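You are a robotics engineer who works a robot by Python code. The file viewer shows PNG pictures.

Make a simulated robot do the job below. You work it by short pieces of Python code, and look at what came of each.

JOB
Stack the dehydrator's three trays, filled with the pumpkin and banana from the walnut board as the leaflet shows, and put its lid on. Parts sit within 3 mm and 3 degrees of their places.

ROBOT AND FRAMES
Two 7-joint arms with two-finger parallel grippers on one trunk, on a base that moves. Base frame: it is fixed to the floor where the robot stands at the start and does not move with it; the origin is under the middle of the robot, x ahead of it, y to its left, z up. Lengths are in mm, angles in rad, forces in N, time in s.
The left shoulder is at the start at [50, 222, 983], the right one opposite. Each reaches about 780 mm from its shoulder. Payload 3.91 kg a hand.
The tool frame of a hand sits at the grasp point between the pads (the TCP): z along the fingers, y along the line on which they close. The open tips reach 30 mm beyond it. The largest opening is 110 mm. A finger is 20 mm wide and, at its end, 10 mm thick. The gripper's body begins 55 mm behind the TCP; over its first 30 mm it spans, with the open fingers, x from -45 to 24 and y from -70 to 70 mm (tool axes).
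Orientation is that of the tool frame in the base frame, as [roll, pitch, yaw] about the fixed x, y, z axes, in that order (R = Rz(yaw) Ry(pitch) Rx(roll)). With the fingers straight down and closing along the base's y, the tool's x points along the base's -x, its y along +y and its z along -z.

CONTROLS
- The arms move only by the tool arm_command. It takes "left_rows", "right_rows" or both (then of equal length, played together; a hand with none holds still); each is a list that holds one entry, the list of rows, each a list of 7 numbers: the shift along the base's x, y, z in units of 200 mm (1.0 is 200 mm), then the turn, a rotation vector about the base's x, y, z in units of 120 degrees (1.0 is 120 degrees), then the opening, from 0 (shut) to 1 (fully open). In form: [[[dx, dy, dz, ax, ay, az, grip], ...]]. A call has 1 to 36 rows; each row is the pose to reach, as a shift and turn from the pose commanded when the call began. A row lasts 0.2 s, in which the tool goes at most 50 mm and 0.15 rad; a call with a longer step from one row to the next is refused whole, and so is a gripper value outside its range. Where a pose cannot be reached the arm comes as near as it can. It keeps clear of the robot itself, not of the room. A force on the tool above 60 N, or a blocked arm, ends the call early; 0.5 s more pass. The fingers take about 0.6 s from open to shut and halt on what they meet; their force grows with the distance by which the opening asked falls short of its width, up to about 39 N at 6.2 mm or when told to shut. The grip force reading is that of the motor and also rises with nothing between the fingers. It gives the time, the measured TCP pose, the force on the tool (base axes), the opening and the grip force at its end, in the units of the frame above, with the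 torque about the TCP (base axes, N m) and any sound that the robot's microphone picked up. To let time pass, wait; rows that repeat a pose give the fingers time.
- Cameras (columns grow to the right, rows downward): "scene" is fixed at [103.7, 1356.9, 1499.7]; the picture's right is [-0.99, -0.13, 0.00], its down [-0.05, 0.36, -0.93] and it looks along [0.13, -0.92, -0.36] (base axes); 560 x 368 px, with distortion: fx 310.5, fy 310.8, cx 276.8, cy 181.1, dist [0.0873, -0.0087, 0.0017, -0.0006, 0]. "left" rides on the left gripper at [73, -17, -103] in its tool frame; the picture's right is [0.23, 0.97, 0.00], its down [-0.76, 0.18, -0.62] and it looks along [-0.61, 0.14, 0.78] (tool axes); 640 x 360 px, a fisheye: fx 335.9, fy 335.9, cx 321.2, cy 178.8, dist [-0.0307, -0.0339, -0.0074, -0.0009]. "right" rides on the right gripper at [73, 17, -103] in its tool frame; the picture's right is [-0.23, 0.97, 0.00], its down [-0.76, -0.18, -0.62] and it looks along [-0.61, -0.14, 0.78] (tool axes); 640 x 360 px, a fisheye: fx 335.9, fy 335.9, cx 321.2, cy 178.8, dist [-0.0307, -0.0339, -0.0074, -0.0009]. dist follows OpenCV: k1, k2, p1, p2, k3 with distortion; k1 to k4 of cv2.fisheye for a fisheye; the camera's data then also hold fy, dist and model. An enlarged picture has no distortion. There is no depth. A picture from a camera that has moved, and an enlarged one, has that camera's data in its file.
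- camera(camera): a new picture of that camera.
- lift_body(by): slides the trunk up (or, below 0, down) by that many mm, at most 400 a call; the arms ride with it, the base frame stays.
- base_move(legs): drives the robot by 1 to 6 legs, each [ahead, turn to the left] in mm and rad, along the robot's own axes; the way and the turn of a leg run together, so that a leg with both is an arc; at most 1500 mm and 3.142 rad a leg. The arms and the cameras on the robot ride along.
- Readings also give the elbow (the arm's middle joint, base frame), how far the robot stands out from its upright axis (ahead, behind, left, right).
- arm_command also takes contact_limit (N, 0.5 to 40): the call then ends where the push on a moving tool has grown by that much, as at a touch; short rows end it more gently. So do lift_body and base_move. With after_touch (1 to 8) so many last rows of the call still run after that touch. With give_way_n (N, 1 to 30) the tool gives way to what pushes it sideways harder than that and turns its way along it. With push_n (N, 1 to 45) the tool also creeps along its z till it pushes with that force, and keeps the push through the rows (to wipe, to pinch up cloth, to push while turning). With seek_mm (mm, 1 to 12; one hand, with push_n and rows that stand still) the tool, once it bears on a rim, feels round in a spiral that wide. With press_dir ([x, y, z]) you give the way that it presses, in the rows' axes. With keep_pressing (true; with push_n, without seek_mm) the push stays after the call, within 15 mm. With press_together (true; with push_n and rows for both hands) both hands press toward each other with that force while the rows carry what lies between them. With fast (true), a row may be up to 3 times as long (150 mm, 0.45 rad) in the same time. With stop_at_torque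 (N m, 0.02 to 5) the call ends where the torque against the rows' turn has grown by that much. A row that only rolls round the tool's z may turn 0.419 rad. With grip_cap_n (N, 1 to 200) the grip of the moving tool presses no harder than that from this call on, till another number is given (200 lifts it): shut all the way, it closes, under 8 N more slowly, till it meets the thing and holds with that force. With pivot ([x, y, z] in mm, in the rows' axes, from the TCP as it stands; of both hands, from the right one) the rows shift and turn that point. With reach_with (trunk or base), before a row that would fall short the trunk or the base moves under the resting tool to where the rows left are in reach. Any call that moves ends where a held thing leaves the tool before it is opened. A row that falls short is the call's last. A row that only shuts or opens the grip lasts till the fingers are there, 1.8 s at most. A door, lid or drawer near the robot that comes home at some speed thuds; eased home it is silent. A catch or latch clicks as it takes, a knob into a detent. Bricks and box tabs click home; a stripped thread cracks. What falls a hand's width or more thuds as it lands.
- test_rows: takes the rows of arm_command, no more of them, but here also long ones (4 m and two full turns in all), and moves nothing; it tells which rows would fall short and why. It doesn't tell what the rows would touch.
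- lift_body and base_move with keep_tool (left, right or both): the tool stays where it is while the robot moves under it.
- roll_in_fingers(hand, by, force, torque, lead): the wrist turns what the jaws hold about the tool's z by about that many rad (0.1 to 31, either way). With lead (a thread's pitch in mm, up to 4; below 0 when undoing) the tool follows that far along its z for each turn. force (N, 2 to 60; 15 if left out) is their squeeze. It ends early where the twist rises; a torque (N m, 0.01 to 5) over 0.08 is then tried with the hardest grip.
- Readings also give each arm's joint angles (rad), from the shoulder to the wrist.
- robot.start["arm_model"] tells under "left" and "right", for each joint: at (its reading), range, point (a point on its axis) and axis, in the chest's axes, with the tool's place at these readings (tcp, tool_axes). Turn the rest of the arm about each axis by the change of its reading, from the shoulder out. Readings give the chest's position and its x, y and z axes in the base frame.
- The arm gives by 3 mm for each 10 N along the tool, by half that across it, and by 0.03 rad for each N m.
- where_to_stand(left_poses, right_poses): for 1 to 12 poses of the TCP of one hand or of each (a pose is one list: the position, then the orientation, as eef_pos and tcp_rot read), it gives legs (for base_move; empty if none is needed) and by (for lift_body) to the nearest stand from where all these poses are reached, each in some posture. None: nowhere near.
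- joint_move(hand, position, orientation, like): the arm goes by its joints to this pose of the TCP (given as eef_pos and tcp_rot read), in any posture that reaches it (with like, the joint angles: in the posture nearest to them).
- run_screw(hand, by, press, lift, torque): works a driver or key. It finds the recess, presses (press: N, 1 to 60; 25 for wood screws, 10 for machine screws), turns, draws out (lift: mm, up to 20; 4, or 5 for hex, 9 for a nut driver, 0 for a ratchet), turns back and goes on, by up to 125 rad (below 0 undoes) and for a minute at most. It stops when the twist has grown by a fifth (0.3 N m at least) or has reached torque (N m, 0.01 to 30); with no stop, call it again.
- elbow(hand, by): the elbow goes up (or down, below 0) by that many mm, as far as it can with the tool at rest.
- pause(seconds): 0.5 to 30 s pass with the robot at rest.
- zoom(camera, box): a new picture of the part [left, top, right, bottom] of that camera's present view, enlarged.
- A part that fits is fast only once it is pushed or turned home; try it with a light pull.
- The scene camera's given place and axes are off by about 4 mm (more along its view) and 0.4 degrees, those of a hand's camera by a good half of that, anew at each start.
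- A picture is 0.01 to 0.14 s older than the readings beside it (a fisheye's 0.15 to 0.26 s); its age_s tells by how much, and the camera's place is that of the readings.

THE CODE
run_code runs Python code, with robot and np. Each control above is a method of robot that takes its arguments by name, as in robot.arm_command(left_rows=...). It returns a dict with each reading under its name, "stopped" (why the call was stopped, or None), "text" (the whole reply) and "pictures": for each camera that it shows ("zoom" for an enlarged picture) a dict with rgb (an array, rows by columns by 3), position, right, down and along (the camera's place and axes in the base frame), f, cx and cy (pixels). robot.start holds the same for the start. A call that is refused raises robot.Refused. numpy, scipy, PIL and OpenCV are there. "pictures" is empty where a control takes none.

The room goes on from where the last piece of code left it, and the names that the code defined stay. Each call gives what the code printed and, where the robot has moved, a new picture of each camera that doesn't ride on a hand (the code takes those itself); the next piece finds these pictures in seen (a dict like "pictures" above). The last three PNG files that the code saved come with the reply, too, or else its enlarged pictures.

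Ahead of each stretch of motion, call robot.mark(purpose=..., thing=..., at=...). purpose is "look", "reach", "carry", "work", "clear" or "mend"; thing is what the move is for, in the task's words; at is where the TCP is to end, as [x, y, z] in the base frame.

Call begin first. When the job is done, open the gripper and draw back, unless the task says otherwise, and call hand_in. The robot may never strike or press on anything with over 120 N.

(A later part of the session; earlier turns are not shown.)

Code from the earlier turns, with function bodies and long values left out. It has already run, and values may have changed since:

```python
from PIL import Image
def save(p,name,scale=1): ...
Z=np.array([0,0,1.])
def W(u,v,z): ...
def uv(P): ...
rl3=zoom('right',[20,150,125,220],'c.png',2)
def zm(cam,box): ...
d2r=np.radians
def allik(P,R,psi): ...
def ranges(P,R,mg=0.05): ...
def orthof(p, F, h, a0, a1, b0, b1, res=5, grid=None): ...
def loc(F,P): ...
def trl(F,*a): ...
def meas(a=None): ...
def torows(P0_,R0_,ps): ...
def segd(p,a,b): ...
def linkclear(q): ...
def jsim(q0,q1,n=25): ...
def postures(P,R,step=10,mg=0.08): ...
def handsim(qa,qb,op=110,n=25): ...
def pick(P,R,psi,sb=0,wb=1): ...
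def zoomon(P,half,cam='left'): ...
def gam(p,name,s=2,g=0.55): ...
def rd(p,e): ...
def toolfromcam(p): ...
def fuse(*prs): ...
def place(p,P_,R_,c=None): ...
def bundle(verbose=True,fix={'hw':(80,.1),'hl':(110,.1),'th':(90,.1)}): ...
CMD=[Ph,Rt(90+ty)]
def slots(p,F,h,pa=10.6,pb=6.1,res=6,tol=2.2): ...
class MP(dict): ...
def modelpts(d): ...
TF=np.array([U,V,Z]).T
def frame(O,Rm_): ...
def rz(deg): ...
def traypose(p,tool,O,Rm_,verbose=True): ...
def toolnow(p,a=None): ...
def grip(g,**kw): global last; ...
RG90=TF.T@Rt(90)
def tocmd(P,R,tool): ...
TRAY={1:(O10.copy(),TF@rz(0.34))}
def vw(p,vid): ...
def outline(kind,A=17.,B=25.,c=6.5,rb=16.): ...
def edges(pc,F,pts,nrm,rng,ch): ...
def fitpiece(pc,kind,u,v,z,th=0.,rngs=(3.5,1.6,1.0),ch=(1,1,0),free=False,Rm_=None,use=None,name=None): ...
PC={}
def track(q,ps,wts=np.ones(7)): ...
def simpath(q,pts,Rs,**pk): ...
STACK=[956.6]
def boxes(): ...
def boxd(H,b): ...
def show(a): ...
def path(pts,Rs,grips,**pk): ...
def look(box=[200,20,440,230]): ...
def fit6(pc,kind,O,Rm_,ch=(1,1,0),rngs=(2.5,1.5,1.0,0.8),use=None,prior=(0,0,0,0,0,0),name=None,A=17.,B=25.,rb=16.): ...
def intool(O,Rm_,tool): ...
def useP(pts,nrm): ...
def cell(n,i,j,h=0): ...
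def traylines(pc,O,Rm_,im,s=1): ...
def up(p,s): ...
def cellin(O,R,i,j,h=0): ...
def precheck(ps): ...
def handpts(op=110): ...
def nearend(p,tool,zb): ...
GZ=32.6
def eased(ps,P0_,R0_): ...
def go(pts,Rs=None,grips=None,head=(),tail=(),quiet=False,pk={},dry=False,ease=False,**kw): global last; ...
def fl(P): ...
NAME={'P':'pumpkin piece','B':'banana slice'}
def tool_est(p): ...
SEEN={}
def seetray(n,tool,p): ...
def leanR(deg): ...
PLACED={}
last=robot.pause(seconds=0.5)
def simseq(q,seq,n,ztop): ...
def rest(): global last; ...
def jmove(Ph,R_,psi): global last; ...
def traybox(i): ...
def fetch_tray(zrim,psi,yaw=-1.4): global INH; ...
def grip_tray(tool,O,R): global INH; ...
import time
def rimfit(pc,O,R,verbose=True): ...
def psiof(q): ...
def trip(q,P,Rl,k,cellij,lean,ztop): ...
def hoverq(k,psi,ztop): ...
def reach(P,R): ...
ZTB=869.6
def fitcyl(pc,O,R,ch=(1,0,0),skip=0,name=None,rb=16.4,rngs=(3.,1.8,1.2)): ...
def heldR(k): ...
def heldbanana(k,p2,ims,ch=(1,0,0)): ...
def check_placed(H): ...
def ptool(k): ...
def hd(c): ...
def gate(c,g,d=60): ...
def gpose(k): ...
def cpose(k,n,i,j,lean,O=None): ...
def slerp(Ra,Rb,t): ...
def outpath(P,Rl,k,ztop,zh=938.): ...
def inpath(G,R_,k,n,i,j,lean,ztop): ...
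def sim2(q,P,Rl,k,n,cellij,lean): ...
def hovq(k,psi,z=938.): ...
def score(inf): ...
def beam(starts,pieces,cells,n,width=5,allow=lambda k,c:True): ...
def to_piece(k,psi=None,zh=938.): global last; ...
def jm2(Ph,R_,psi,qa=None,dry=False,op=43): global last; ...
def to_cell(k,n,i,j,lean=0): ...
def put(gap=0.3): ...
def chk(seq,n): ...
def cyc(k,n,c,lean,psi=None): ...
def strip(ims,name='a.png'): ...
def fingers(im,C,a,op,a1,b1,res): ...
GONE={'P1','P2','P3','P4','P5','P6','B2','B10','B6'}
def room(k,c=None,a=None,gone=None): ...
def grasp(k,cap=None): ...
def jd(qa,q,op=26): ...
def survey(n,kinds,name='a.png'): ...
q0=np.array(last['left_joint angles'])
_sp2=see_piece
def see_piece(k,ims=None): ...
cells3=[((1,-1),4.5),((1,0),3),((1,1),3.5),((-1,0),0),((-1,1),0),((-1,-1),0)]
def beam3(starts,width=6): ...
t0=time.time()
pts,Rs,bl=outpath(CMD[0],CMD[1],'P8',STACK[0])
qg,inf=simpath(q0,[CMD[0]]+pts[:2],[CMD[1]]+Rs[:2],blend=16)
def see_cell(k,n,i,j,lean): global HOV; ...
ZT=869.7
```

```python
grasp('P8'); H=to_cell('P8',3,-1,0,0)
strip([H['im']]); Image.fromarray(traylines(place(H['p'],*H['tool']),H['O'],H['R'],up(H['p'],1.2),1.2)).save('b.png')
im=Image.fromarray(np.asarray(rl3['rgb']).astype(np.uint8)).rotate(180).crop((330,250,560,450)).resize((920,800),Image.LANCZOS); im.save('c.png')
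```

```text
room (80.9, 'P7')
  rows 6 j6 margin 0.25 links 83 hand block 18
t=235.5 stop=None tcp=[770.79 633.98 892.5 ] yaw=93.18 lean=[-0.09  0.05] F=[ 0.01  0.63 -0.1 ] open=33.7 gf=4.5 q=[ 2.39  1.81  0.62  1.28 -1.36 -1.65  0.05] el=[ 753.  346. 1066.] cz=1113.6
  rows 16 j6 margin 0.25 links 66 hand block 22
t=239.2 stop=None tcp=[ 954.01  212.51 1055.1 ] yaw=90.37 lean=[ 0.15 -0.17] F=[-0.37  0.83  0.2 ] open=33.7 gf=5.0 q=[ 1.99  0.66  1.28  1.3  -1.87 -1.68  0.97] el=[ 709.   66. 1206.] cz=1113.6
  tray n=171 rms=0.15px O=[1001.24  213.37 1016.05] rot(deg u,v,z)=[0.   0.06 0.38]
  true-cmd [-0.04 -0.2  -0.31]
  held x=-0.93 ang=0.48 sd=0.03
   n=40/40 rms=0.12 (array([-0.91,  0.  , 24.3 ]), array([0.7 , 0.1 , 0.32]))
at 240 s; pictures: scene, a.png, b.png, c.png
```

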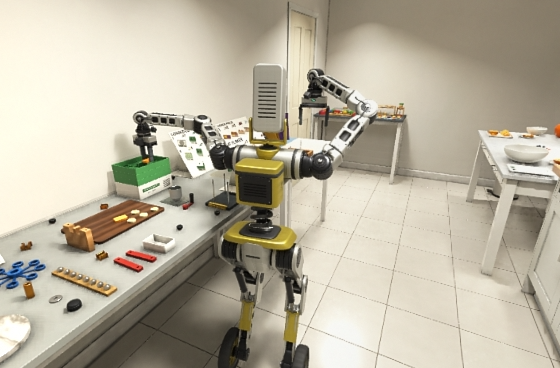

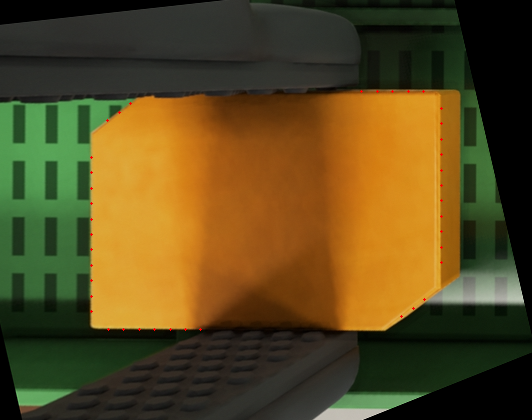

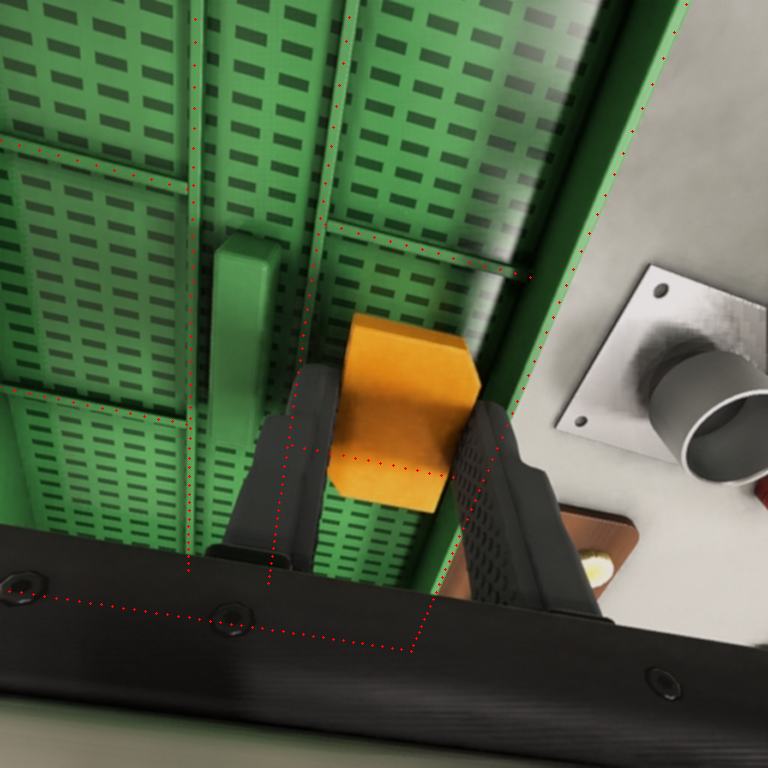

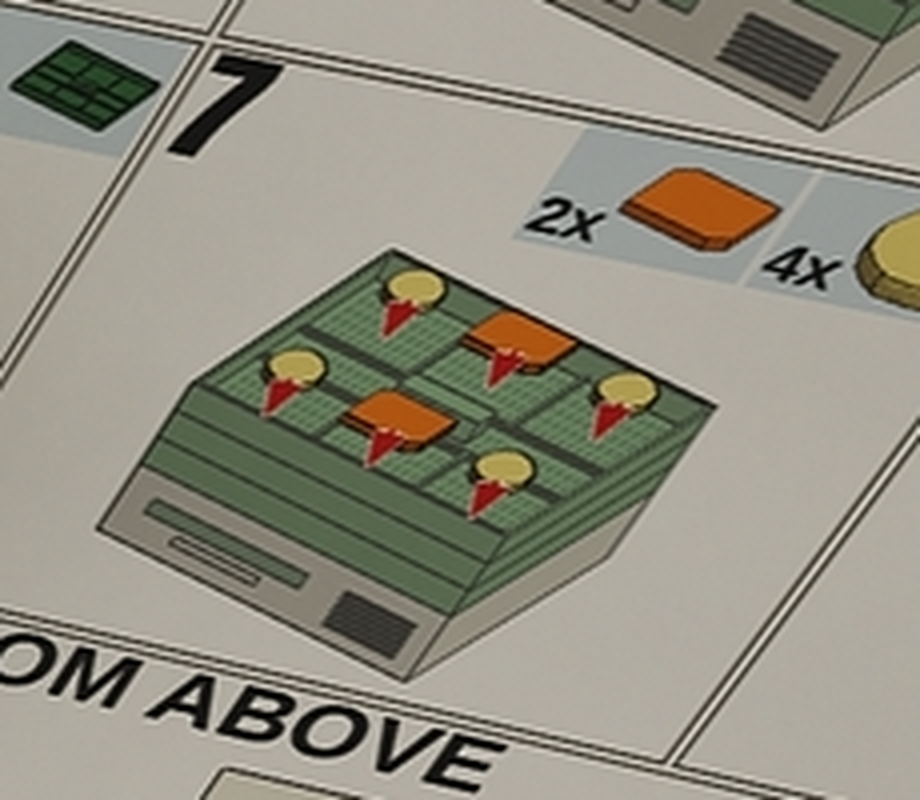

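```python
im=put(0.3); strip([im])
chk([('B1',(-1,1),0),('B4',(1,1),3.5),('P7',(1,0),3),('B5',(1,-1),4.5),('B3',(-1,-1),0)],3)
chk([('B1',(-1,-1),0),('B4',(1,1),3.5),('P7',(1,0),3),('B5',(1,-1),4.5),('B3',(-1,1),0)],3)
```

```text
rows 5 j6 margin 0.33 links 50 hand stack 63
t=240.9 stop=None tcp=[ 954.11  213.17 1024.9 ] yaw=90.54 lean=[ 0.15 -0.06] F=[-0.06 -0.13  0.4 ] open=33.7 gf=4.4 q=[ 1.92  0.66  1.36  1.35 -1.84 -1.62  0.95] el=[ 708.   63. 1194.] cz=1113.6
t=241.7 stop=None tcp=[ 954.07  212.95 1024.9 ] yaw=90.49 lean=[-0.09  0.29] F=[-0.01 -0.63  0.4 ] open=35.1 gf=0.1 q=[ 1.92  0.66  1.36  1.34 -1.84 -1.62  0.95] el=[ 712.   55. 1193.] cz=1113.6
  tray n=106 rms=0.22px O=[1002.54  213.19 1016.71] rot(deg u,v,z)=[-0.06  0.03  0.18]
  true-cmd [-1.08  0.11 -0.36]
  P8 in tray 3 cell -1,0: error a=-0.53 b=0.30 turn=0.22 n=63/64 rms=0.20  tool above floor 32.88
   B1 (-1, 1) [ 1.99  0.8   1.29  1.34 -1.86 -1.61  0.8 ] ['0.3', 'j6', '76', '0.09']
   B4 (1, 1) [ 2.1   1.1   1.21  0.71 -1.79 -1.61  1.13] ['0.3', 'j6', '85', '0.11']
   P7 (1, 0) [ 1.99  0.99  1.32  0.71 -1.77 -1.63  1.26] ['0.3', 'j6', '85', '0.12']
   B5 (1, -1) [ 1.9   0.88  1.37  0.68 -1.74 -1.62  1.4 ] ['0.3', 'j6', '71', '0.14']
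   B3 (-1, -1) [ 1.85  0.55  1.39  1.29 -1.79 -1.66  1.11] ['0.28', 'j6', '26', '0.16']
   B1 (-1, -1) [ 1.86  0.55  1.41  1.29 -1.81 -1.65  1.12] ['0.29', 'j6', '29', '0.08']
   B4 (1, 1) [ 2.13  1.09  1.22  0.71 -1.82 -1.6   1.13] ['0.28', 'j6', '85', '0.11']
   P7 (1, 0) [ 2.    0.98  1.33  0.71 -1.8  -1.62  1.26] ['0.31', 'j6', '85', '0.12']
   B5 (1, -1) [ 1.92  0.88  1.39  0.68 -1.77 -1.61  1.4 ] ['0.31', 'j6', '73', '0.14']
   B3 (-1, 1) [ 2.    0.8   1.29  1.34 -1.87 -1.6   0.81] ['0.32', 'j6', '81', '0.16']
at 242 s; pictures: scene, a.png
```

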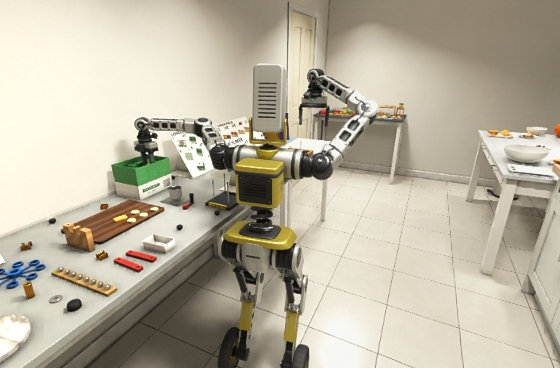

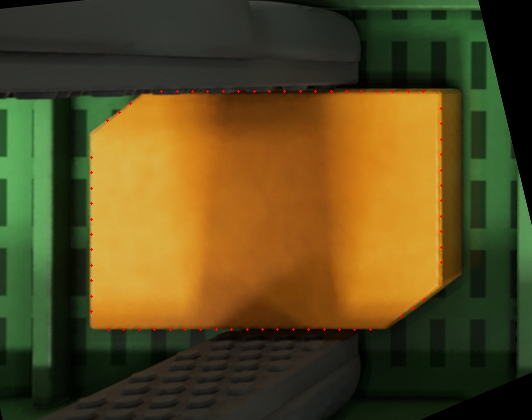

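```python
p2=zm('left',[255,60,405,195]); save(p2,'c.png')
im=check_placed(HOV)
pc=place(p2,np.zeros(3),np.eye(3)); o=orthof(pc,frame(np.array([0,0,27.]),RG90.T),0,-32,32,-32,32,7,grid=5); strip([im,o])
```

```text
tray n=106 rms=0.22px O=[1002.54  213.19 1016.71] rot(deg u,v,z)=[-0.06  0.03  0.18]
  true-cmd [-1.08  0.11 -0.36]
  P8 in tray 3 cell -1,0: error a=-0.53 b=0.29 turn=0.20 n=63/64 rms=0.20  tool above floor 32.87
at 242 s; pictures: c.png, a.png
```

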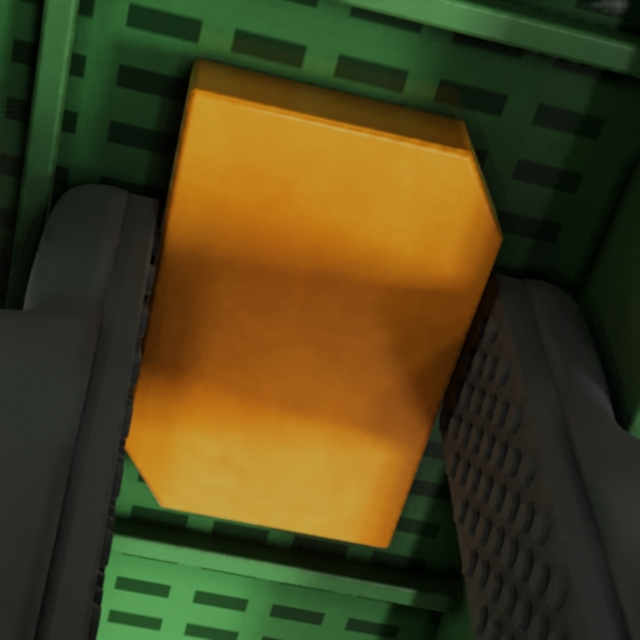

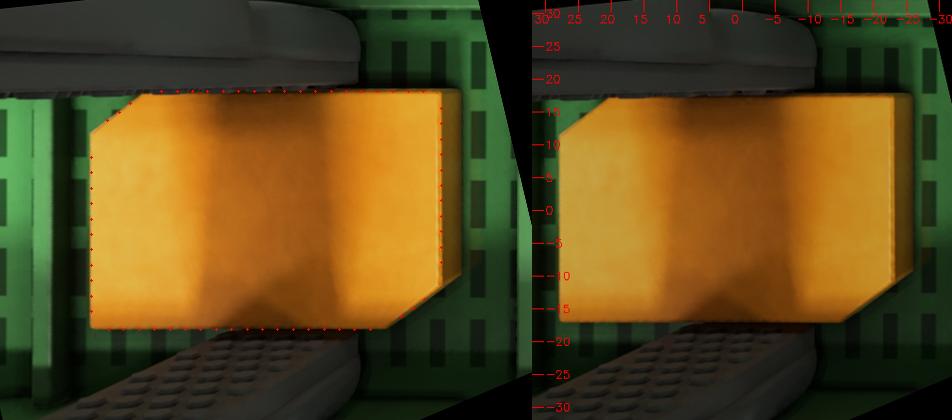

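```python
rest(); show(last)
```

```text
t=242.2 stop=None tcp=[ 954.07  212.95 1024.9 ] yaw=90.49 lean=[-0.09  0.29] F=[ 0.28 -0.86 -0.3 ] open=38.6 gf=0.1 q=[ 1.92  0.66  1.36  1.34 -1.84 -1.62  0.95] el=[ 712.   55. 1193.] cz=1113.6
at 242 s; pictures: scene
```

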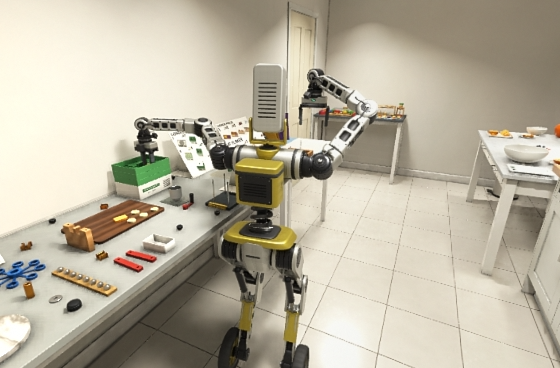

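```python
i0,H=cyc('B1',3,(-1,-1),0)
strip([i0,H['im']]); Image.fromarray(traylines(place(H['p'],*H['tool']),H['O'],H['R'],up(H['p'],1.2),1.2)).save('b.png')
print('links now',linkclear(np.array(last['left_joint angles']))[0])
```

```text
rows 14 j6 margin 0.30 links 51 hand stack 65
t=245.3 stop=None tcp=[759.41 388.44 937.  ] yaw=89.97 lean=[0.15 0.11] F=[ 0.03 -0.1  -0.6 ] open=42.4 gf=0.1 q=[ 2.09  0.83  1.32  2.13 -1.79 -1.27  0.01] el=[ 735.  114. 1207.] cz=1112.1
  tool-cmd [-0.08 -0.83 -0.72]
  B1 at [758.33 387.57 861.6 ] r=16.30 n=69/72 rms=0.41
  room (39.0, 'B4')
  rows 6 j4 margin 0.38 links 85 hand hopper 49
t=248.0 stop=None tcp=[758.6  389.97 893.5 ] yaw=89.97 lean=[0.03 0.11] F=[ 0.1   0.03 -0.6 ] open=32.2 gf=4.9 q=[ 2.1   0.89  1.46  2.13 -1.7  -1.15 -0.03] el=[ 747.  123. 1199.] cz=1112.1
  rows 13 j6 margin 0.31 links 40 hand hopper 54
t=251.1 stop=None tcp=[ 954.51  140.62 1055.2 ] yaw=90.49 lean=[ 0.02 -0.11] F=[-0.15  0.48 -0.4 ] open=32.2 gf=5.3 q=[ 1.94  0.55  1.34  1.25 -1.86 -1.7   1.14] el=[ 689.   38. 1205.] cz=1113.0
  tray n=126 rms=0.13px O=[ 999.41  213.43 1016.31] rot(deg u,v,z)=[0.   0.05 0.21]
  true-cmd [ 1.35  0.07 -0.16]
  held [ 0.29  0.16 32.6 ] r=16.24 n=49/50 rms=0.31
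links now 39.62927034887623
at 252 s; pictures: scene, a.png, b.png
```

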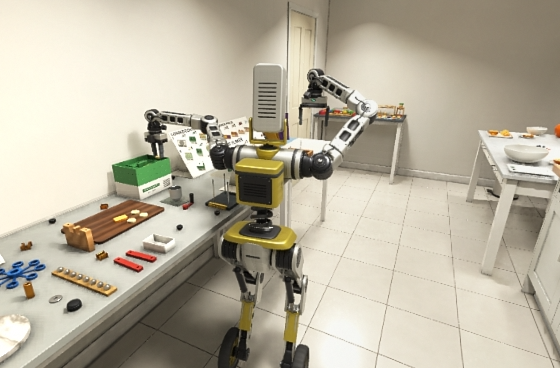

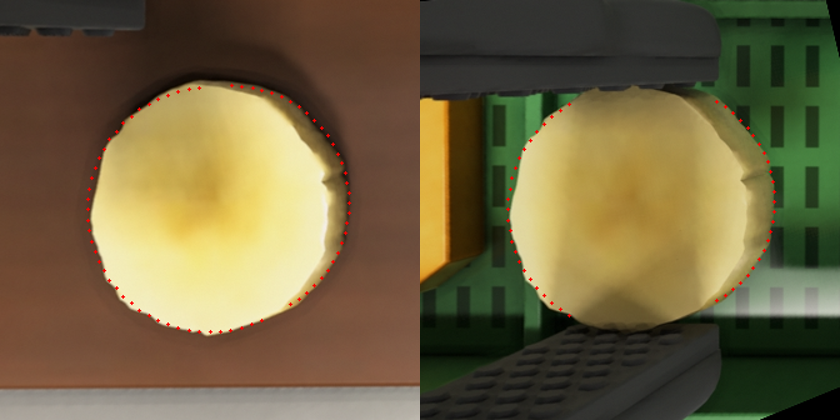

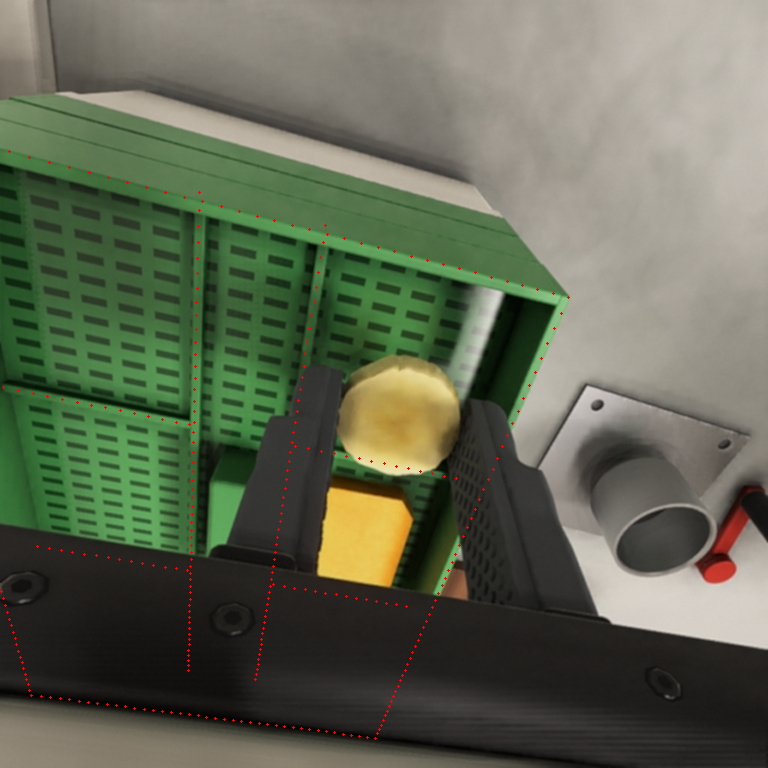

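```python
def put(gap=0.3):
    H=HOV; k=H['k']; Rreal=leanR(H['lean'])@H['R']@heldR(k)
    Preal=cellin(H['O'],H['R'],H['i'],H['j'],gap+17*np.sin(d2r(H['lean'])))-Rreal@H['held']
    Pc,Rcm=tocmd(Preal,Rreal,H['tool']); w=last['left_opening']
    a=go([Pc+Z*26,Pc],[Rcm,Rcm],pk=dict(blend=4,vmax=12,acc=6)); assert not a['stopped'] and np.linalg.norm(a['left_ft_force'])<8
    robot.mark(purpose='clear',thing=NAME[k[0]],at=fl(CMD[0]))
    a=grip(w+3.7)
    if a['left_opening']<w+2.4: rest(); show(last)
    return check_placed(H)
im=put(0.3); e=PLACED['B1'][3]; assert np.abs(e[:2]).max()<1.6
chk([('B4',(1,1),3.5),('P7',(1,0),3),('B5',(1,-1),4.5),('B3',(-1,1),0)],3)
s=to_piece('B4')
p=zoomon([W(800+a_,465+b_,ZT) for a_ in (-65,55) for b_ in (-60,80)],4); tool=tool_est(p); pc=place(p,*tool)
o=orthof(pc,frame(W(0,0,ZTB),TF),0,730,860,400,550,5,grid=10); strip([im,fingers(o,np.array(s[:2]),45,42,860,550,5)])
```

```text
rows 5 j6 margin 0.32 links 27 hand stack 62
t=252.8 stop=None tcp=[ 953.41  141.74 1024.4 ] yaw=90.14 lean=[-0.09  0.11] F=[ 0.22 -0.03  0.4 ] open=32.2 gf=4.0 q=[ 1.87  0.55  1.41  1.3  -1.82 -1.64  1.11] el=[ 690.   36. 1186.] cz=1113.0
t=253.4 stop=None tcp=[ 953.35  141.61 1024.4 ] yaw=90.14 lean=[-0.15  0.11] F=[ 0.05 -0.82 -0.6 ] open=36.3 gf=0.0 q=[ 1.87  0.55  1.41  1.3  -1.82 -1.64  1.11] el=[ 690.   36. 1186.] cz=1113.0
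  tray n=71 rms=0.12px O=[1000.37  214.   1016.05] rot(deg u,v,z)=[-0.1  -0.01  0.75]
  true-cmd [ 0.84 -0.74  0.13]
  B1 in tray 3 cell -1,-1: error a=-0.17 b=-0.02 turn=0.00 r=16.26 n=57/57 rms=0.35  tool above floor 33.11
   B4 (1, 1) [ 2.13  1.09  1.23  0.71 -1.83 -1.6   1.13] ['0.29', 'j6', '85', '0.11']
   P7 (1, 0) [ 2.01  0.98  1.34  0.71 -1.81 -1.61  1.26] ['0.32', 'j6', '85', '0.12']
   B5 (1, -1) [ 1.92  0.88  1.4   0.68 -1.78 -1.6   1.4 ] ['0.31', 'j6', '74', '0.14']
   B3 (-1, 1) [ 2.01  0.8   1.3   1.34 -1.88 -1.59  0.81] ['0.33', 'j6', '82', '0.16']
  rows 17 j6 margin 0.29 links 28 hand stack 66
t=257.0 stop=None tcp=[814.2 447.1 937.1] yaw=45.16 lean=[0.15 0.02] F=[-0.51 -0.37  0.3 ] open=42.2 gf=0.0 q=[ 2.34  1.01  1.16  1.81 -1.89 -1.23 -0.65] el=[ 757.  181. 1217.] cz=1111.8
  tool-cmd [ 0.51  0.01 -0.66]
  B4 at [813.49 447.13 861.6 ] r=16.31 n=69/72 rms=0.36
at 257 s; pictures: scene, a.png
```

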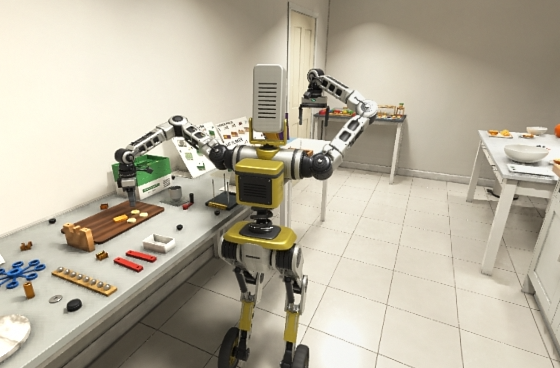

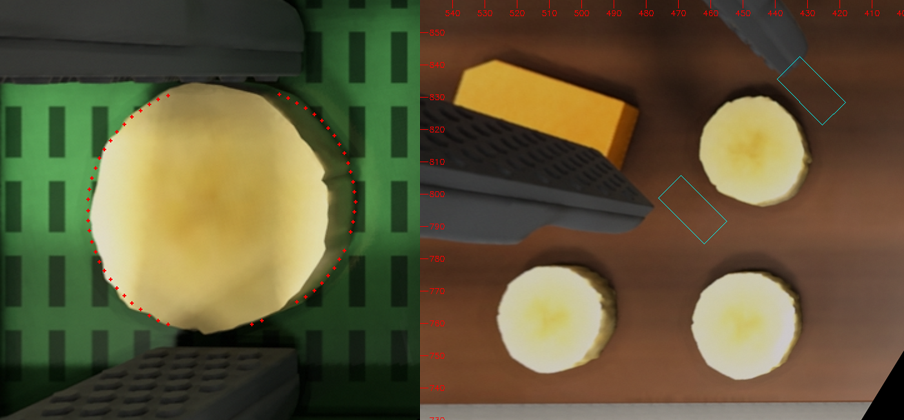

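```python
grasp('B4'); H=to_cell('B4',3,1,1,3.5)
strip([H['im']]); Image.fromarray(traylines(place(H['p'],*H['tool']),H['O'],H['R'],up(H['p'],1.2),1.2)).save('b.png')
```

```text
room (10.8, 'B3')
  rows 6 j1 margin 0.62 links 85 hand hopper 85
t=259.9 stop=None tcp=[812.98 448.28 894.3 ] yaw=44.99 lean=[-0.27 -0.14] F=[ 0.56 -0.77  0.  ] open=32.4 gf=4.9 q=[ 2.34  1.07  1.26  1.8  -1.85 -1.12 -0.66] el=[ 766.  191. 1207.] cz=1111.8
  rows 15 j6 margin 0.33 links 85 hand wall 14
t=263.4 stop=None tcp=[1045.55  285.59 1056.9 ] yaw=90.08 lean=[3.3  0.18] F=[ 0.39  1.07 -0.2 ] open=32.4 gf=5.1 q=[ 2.25  1.11  1.06  0.61 -1.81 -1.68  1.18] el=[ 769.  192. 1192.] cz=1111.5
  tray n=129 rms=0.19px O=[1000.61  213.84 1016.19] rot(deg u,v,z)=[-0.03  0.    0.73]
  true-cmd [ 0.73 -0.39 -0.19]
  held [-0.01  0.04 32.6 ] r=16.59 n=49/50 rms=0.31
at 264 s; pictures: scene, a.png, b.png
```

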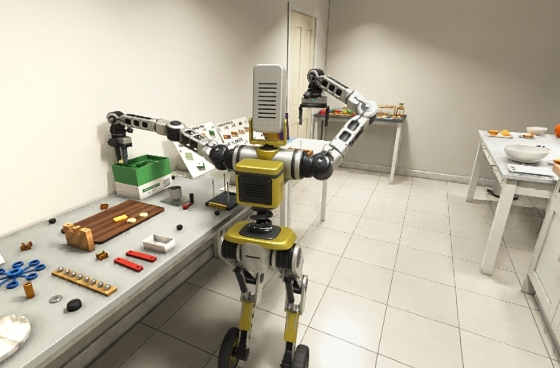

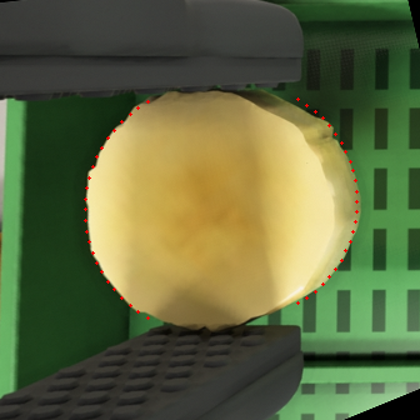

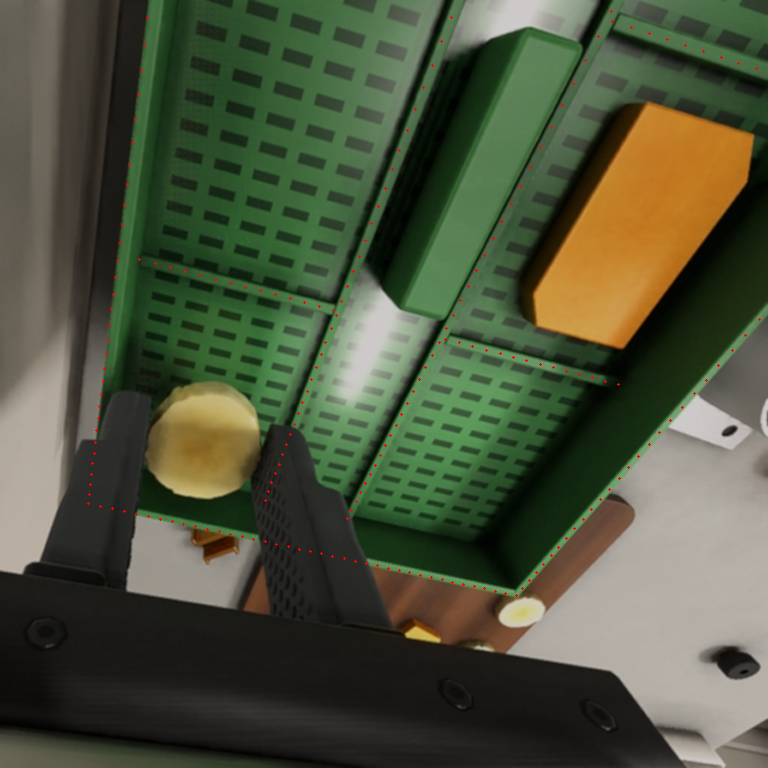

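```python
im=put(0.3); e=PLACED['B4'][3]; assert np.abs(e[:2]).max()<1.6
chk([('P7',(1,0),3),('B5',(1,-1),4.5),('B3',(-1,1),0)],3)
s=to_piece('P7')
p=zoomon([W(800+a_,515+b_,ZT) for a_ in (-65,65) for b_ in (-50,50)],4); tool=tool_est(p); pc=place(p,*tool)
o=orthof(pc,frame(W(0,0,ZTB),TF),0,735,865,465,565,5,grid=10); strip([im,s[4],fingers(o,np.array(s[:2]),90+s[2],43,865,565,5)]); print(room('P7',s[:2],90+s[2]))
```

```text
rows 5 j6 margin 0.34 links 85 hand wall 15
t=265.2 stop=None tcp=[1044.67  286.36 1025.  ] yaw=90.94 lean=[ 3.53 -0.17] F=[-0.09  0.29  0.4 ] open=32.4 gf=5.0 q=[ 2.14  1.09  1.23  0.72 -1.83 -1.6   1.14] el=[ 767.  179. 1186.] cz=1115.0
t=265.7 stop=None tcp=[1044.54  286.42 1025.  ] yaw=90.94 lean=[ 3.42 -0.23] F=[0.76 0.24 0.  ] open=36.3 gf=0.0 q=[ 2.14  1.09  1.23  0.72 -1.83 -1.6   1.14] el=[ 767.  179. 1186.] cz=1115.0
  tray n=118 rms=0.23px O=[ 999.94  214.05 1016.45] rot(deg u,v,z)=[-0.07 -0.06  0.57]
  true-cmd [ 1.56 -0.56 -0.54]
  B4 in tray 3 cell 1,1: error a=-0.02 b=0.15 turn=0.00 r=16.44 n=56/58 rms=0.34  tool above floor 33.53
   P7 (1, 0) [ 2.01  0.98  1.34  0.71 -1.82 -1.61  1.26] ['0.32', 'j6', '85', '0.12']
   B5 (1, -1) [ 1.93  0.88  1.4   0.68 -1.78 -1.6   1.4 ] ['0.31', 'j6', '75', '0.14']
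   B3 (-1, 1) [ 2.02  0.8   1.3   1.34 -1.88 -1.59  0.81] ['0.33', 'j6', '82', '0.16']
  rows 15 j6 margin 0.32 links 85 hand wall 15
t=268.9 stop=None tcp=[820.85 516.66 937.9 ] yaw=72.15 lean=[-0.23 -0.05] F=[-0.7  -0.12 -0.4 ] open=43.5 gf=0.1 q=[ 2.38  1.26  0.97  1.58 -1.8  -1.4  -0.21] el=[ 774.  236. 1173.] cz=1111.6
  tool-cmd [ 0.62  0.51 -0.45]
  P7 at 820.14 516.21 -18.09 {'n': 58, 'of': 58, 'rms': 0.03, 'grow': array([ 0.02, -0.04])}
(9.3, 'B5')
at 269 s; pictures: scene, a.png
```

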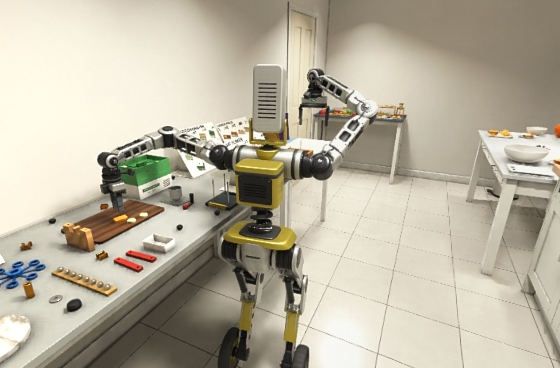

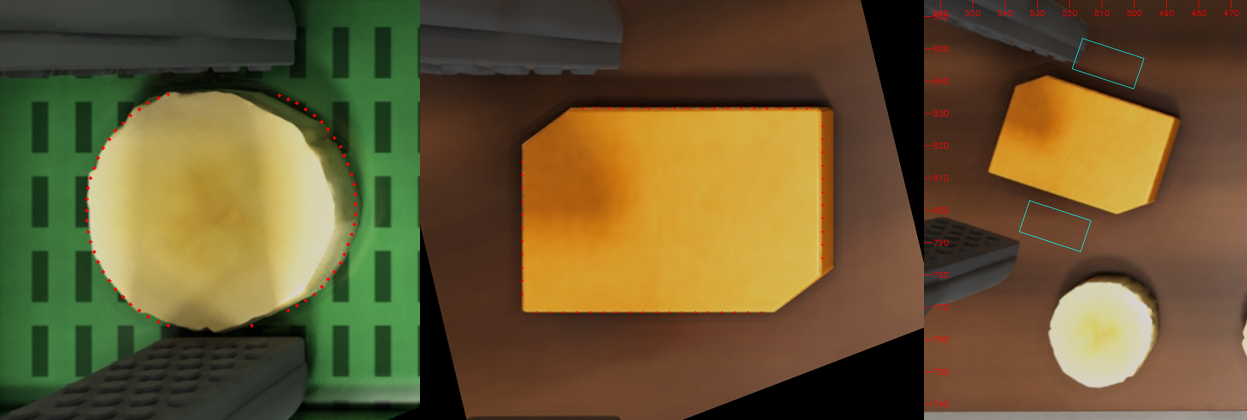

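```python
grasp('P7'); H=to_cell('P7',3,1,0,3)
strip([H['im']]); Image.fromarray(traylines(place(H['p'],*H['tool']),H['O'],H['R'],up(H['p'],1.2),1.2)).save('b.png')
```

```text
room (9.3, 'B5')
  rows 6 j1 margin 0.56 links 85 hand stack 129
t=271.6 stop=None tcp=[818.53 515.39 894.5 ] yaw=71.75 lean=[ 0.12 -0.1 ] F=[-0.04 -0.54 -0.4 ] open=33.4 gf=5.0 q=[ 2.4   1.29  1.07  1.58 -1.78 -1.26 -0.23] el=[ 776.  239. 1164.] cz=1111.6
  rows 15 j6 margin 0.33 links 85 hand wall 13
t=275.0 stop=None tcp=[1048.    212.86 1056.  ] yaw=90.14 lean=[ 2.84 -0.16] F=[-0.13  0.06  0.  ] open=33.8 gf=5.1 q=[ 2.11  1.01  1.2   0.59 -1.8  -1.7   1.31] el=[ 760.  158. 1193.] cz=1113.7
  tray n=110 rms=0.25px O=[1002.46  214.15 1015.75] rot(deg u,v,z)=[-0.1   0.03  0.15]
  true-cmd [-0.34 -1.33  0.26]
  held x=-0.74 ang=0.31 sd=0.03
   n=37/40 rms=0.07 (array([ 1.15, -0.34, 24.3 ]), array([ 7.38, -0.4 , -0.06]))
at 275 s; pictures: scene, a.png, b.png
```

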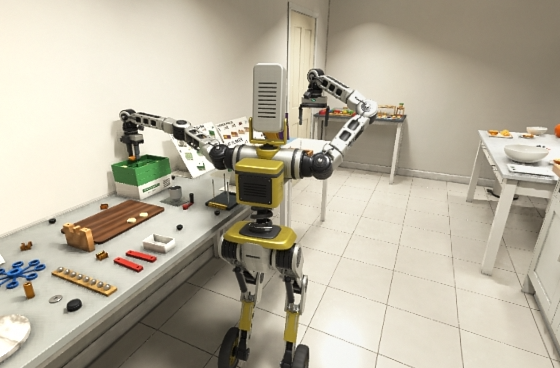

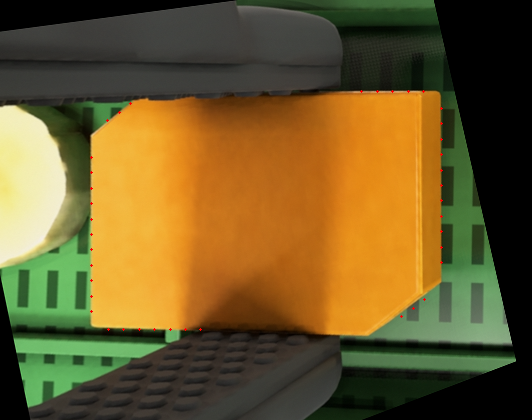

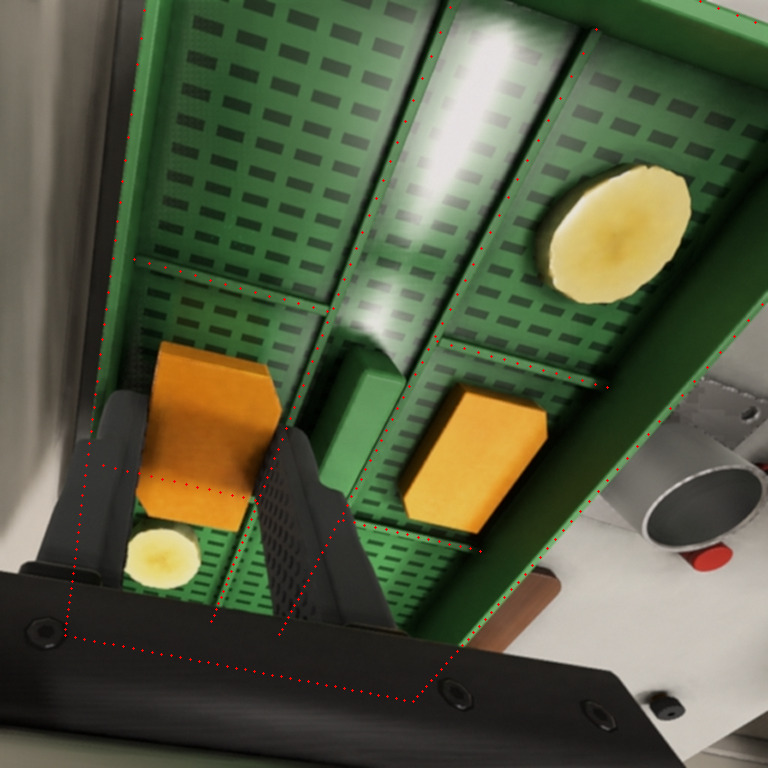

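```python
p2=zm('left',[260,70,400,190]); tool=H['tool']; ims=[]
O_,Rp,inf=fit6(place(p2,*tool),'P',tool[0]+tool[1]@np.array([-0.74,0,GZ-8.3]),tool[1]@RG90.T,name=ims,use=lambda p,n:useP(p,n)&(n[:,1]>-0.9),ch=(2,0,-1),prior=(0,0,100,3000,3000,0)); it_=intool(O_,Rp,tool); print(inf,it_)
assert abs(it_[0][0]+0.74)<0.6
HOV['held'][0]=0.5*(-0.74+it_[0][0])
im=put(0.3); strip([ims[0],im])
```

```text
n=26/29 rms=0.08 (array([-1.13,  0.  , 24.3 ]), array([0. , 0. , 0.8]))
  rows 5 j6 margin 0.32 links 85 hand wall 13
t=276.7 stop=None tcp=[1046.11  213.83 1024.1 ] yaw=90.14 lean=[ 2.73 -0.05] F=[-0.66  0.42 -0.3 ] open=33.8 gf=4.9 q=[ 2.03  0.99  1.34  0.69 -1.83 -1.61  1.27] el=[ 761.  145. 1182.] cz=1113.4
t=277.5 stop=None tcp=[1046.18  213.95 1024.1 ] yaw=90.08 lean=[ 2.9  -0.17] F=[ 0.35 -0.1   0.7 ] open=35.4 gf=0.1 q=[ 2.03  0.99  1.34  0.69 -1.83 -1.61  1.27] el=[ 761.  145. 1182.] cz=1113.4
t=278.0 stop=None tcp=[1046.21  213.86 1024.1 ] yaw=90.08 lean=[ 2.9  -0.17] F=[0.19 0.06 0.2 ] open=39.1 gf=0.1 q=[ 2.03  0.99  1.34  0.69 -1.83 -1.61  1.27] el=[ 761.  145. 1182.] cz=1113.4
  tray n=86 rms=0.31px O=[1000.93  214.45 1015.85] rot(deg u,v,z)=[-0.16 -0.06  0.17]
  true-cmd [ 0.43 -1.11 -0.14]
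  P7 in tray 3 cell 1,0: error a=-0.08 b=-0.06 turn=-0.11 n=64/64 rms=0.20  tool above floor 33.28
at 278 s; pictures: scene, a.png
```

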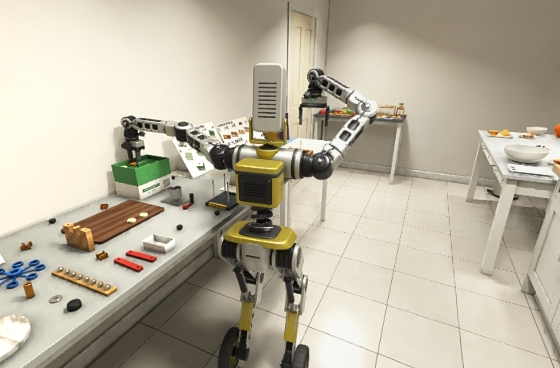

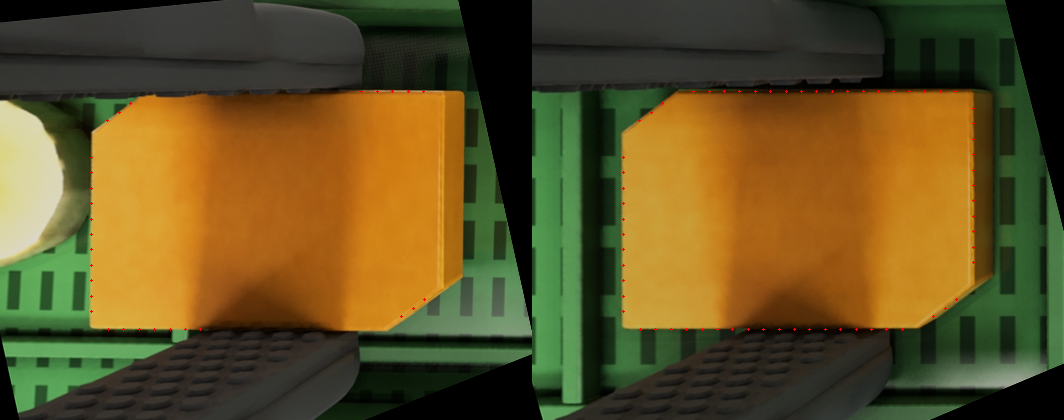

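```python
chk([('B5',(1,-1),4.5),('B3',(-1,1),0)],3); print(room('B5'))
i0,H=cyc('B5',3,(1,-1),4.5)
strip([i0,H['im']]); Image.fromarray(traylines(place(H['p'],*H['tool']),H['O'],H['R'],up(H['p'],1.2),1.2)).save('b.png')
```

```text
B5 (1, -1) [ 1.93  0.88  1.41  0.68 -1.79 -1.6   1.4 ] ['0.32', 'j6', '76', '0.14']
   B3 (-1, 1) [ 2.03  0.8   1.3   1.34 -1.89 -1.58  0.81] ['0.33', 'j6', '83', '0.16']
(36.5, 'B3')
  rows 17 j6 margin 0.32 links 85 hand wall 13
t=281.7 stop=None tcp=[760.94 509.93 938.2 ] yaw=89.97 lean=[0.03 0.11] F=[ 0.01  0.63 -0.1 ] open=41.4 gf=0.0 q=[ 2.32  1.23  0.98  1.81 -1.76 -1.39 -0.11] el=[ 773.  227. 1177.] cz=1112.9
  tool-cmd [-0.34  0.09 -0.24]
  B5 at [761.11 509.69 861.6 ] r=16.22 n=69/72 rms=0.41
  room (36.5, 'B3')
  rows 6 j1 margin 0.61 links 85 hand hopper 140
t=284.5 stop=None tcp=[761.45 509.99 893.2 ] yaw=89.97 lean=[ 0.03 -0.  ] F=[-0.82  0.58 -0.8 ] open=31.7 gf=4.8 q=[ 2.35  1.26  1.09  1.81 -1.72 -1.26 -0.12] el=[ 777.  233. 1167.] cz=1112.9
  rows 17 j6 margin 0.34 links 75 hand wall 15
t=288.2 stop=None tcp=[1045.13  142.62 1058.1 ] yaw=90.37 lean=[ 4.44 -0.09] F=[ 0.6   0.09 -1.  ] open=31.7 gf=5.6 q=[ 2.02  0.91  1.3   0.58 -1.78 -1.67  1.45] el=[ 748.  125. 1193.] cz=1112.1
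  tray n=46 rms=0.23px O=[1001.06  214.12 1016.78] rot(deg u,v,z)=[-0.12  0.02  0.02]
  true-cmd [ 0.21 -0.43 -0.21]
  held [-0.34 -0.02 32.6 ] r=16.42 n=49/50 rms=0.39
at 289 s; pictures: scene, a.png, b.png
```

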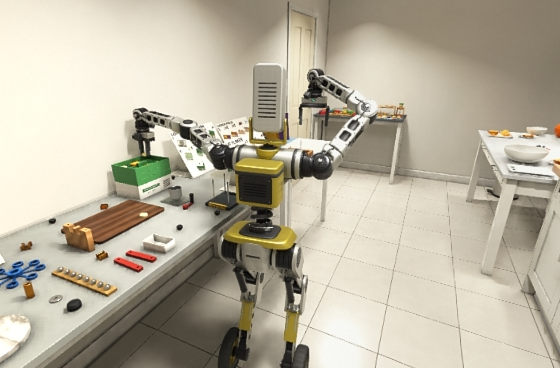

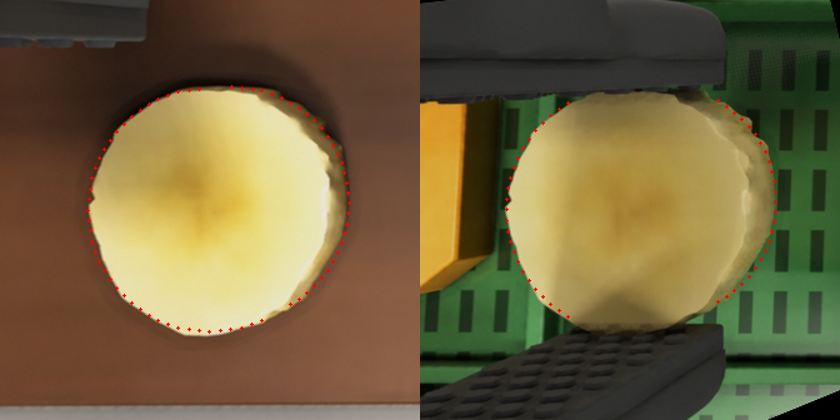

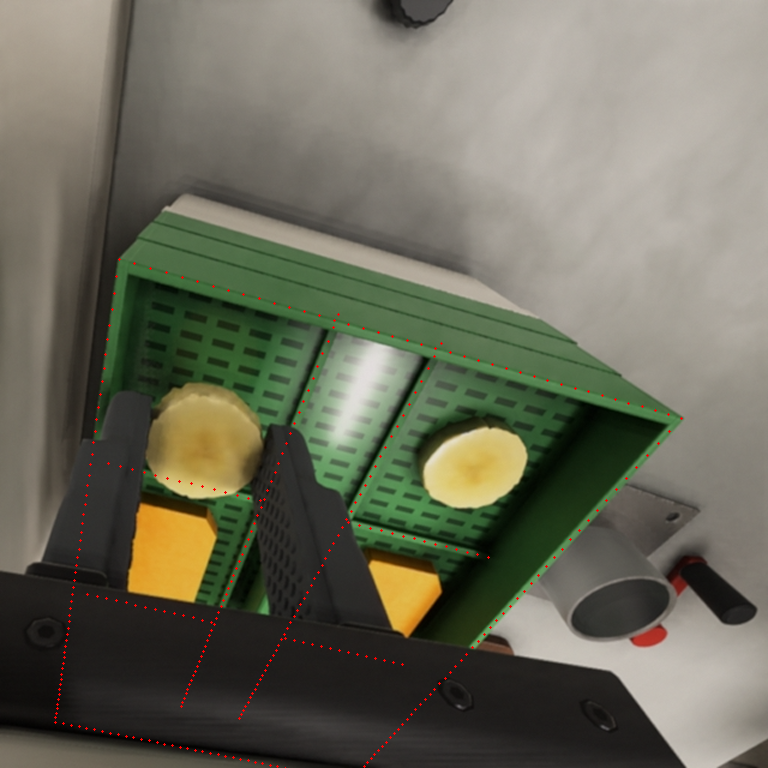

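```python
im=put(0.2); e=PLACED['B5'][3]; assert np.abs(e[:2]).max()<1.6
chk([('B3',(-1,1),0)],3)
i0,H=cyc('B3',3,(-1,1),0)
strip([im,i0,H['im']]); Image.fromarray(traylines(place(H['p'],*H['tool']),H['O'],H['R'],up(H['p'],1.2),1.2)).save('b.png')
```

```text
rows 5 j6 margin 0.34 links 83 hand wall 15
t=290.2 stop=None tcp=[1045.57  142.24 1024.3 ] yaw=90.26 lean=[ 4.5  -0.09] F=[ 0.5  -0.26  0.7 ] open=31.7 gf=4.4 q=[ 1.91  0.88  1.38  0.68 -1.75 -1.62  1.4 ] el=[ 747.  113. 1176.] cz=1112.1
t=290.8 stop=None tcp=[1045.6   142.14 1024.1 ] yaw=90.14 lean=[ 4.56 -0.05] F=[-0.06  0.19 -0.7 ] open=35.7 gf=0.1 q=[ 1.91  0.88  1.38  0.68 -1.75 -1.62  1.4 ] el=[ 747.  113. 1176.] cz=1112.1
  tray n=42 rms=0.26px O=[1000.09  215.28 1016.69] rot(deg u,v,z)=[-0.1  -0.02 -0.26]
  true-cmd [ 1.   -1.23 -1.09]
  B5 in tray 3 cell 1,-1: error a=0.33 b=-0.81 turn=0.00 r=16.27 n=56/58 rms=0.36  tool above floor 33.14
   B3 (-1, 1) [ 1.98  0.81  1.29  1.34 -1.85 -1.62  0.8 ] ['0.31', 'j6', '80', '0.15']
  rows 17 j6 margin 0.32 links 65 hand wall 16
t=294.4 stop=None tcp=[759.63 450.9  936.3 ] yaw=89.85 lean=[-0.03 -0.29] F=[-0.03  0.1   0.1 ] open=41.8 gf=0.0 q=[ 2.22  1.03  1.16  1.99 -1.8  -1.3  -0.07] el=[ 759.  173. 1200.] cz=1112.1
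  tool-cmd [ 0.29  0.44 -1.12]
  B3 at [759.25 449.56 861.6 ] r=16.12 n=69/72 rms=0.40
  room (99, '')
  rows 6 j4 margin 0.51 links 85 hand hopper 85
t=297.2 stop=None tcp=[758.94 449.1  894.3 ] yaw=89.85 lean=[-0.15  0.06] F=[ 0.1   0.03 -0.9 ] open=31.7 gf=4.3 q=[ 2.24  1.07  1.28  1.99 -1.74 -1.16 -0.09] el=[ 764.  183. 1193.] cz=1112.1
  rows 12 j6 margin 0.35 links 85 hand stack 85
t=300.1 stop=None tcp=[ 953.41  284.37 1055.4 ] yaw=90.54 lean=[0.26 0.06] F=[-0.06 -0.13  0.9 ] open=31.7 gf=4.5 q=[ 2.1   0.79  1.2   1.28 -1.93 -1.65  0.84] el=[ 731.  107. 1215.] cz=1110.3
  tray n=64 rms=0.23px O=[1000.84  214.06 1016.23] rot(deg u,v,z)=[-0.01  0.34 -0.22]
  true-cmd [ 0.66 -0.89 -0.08]
  held [-0.69 -0.14 32.6 ] r=16.34 n=48/50 rms=0.38
at 301 s; pictures: scene, a.png, b.png
```

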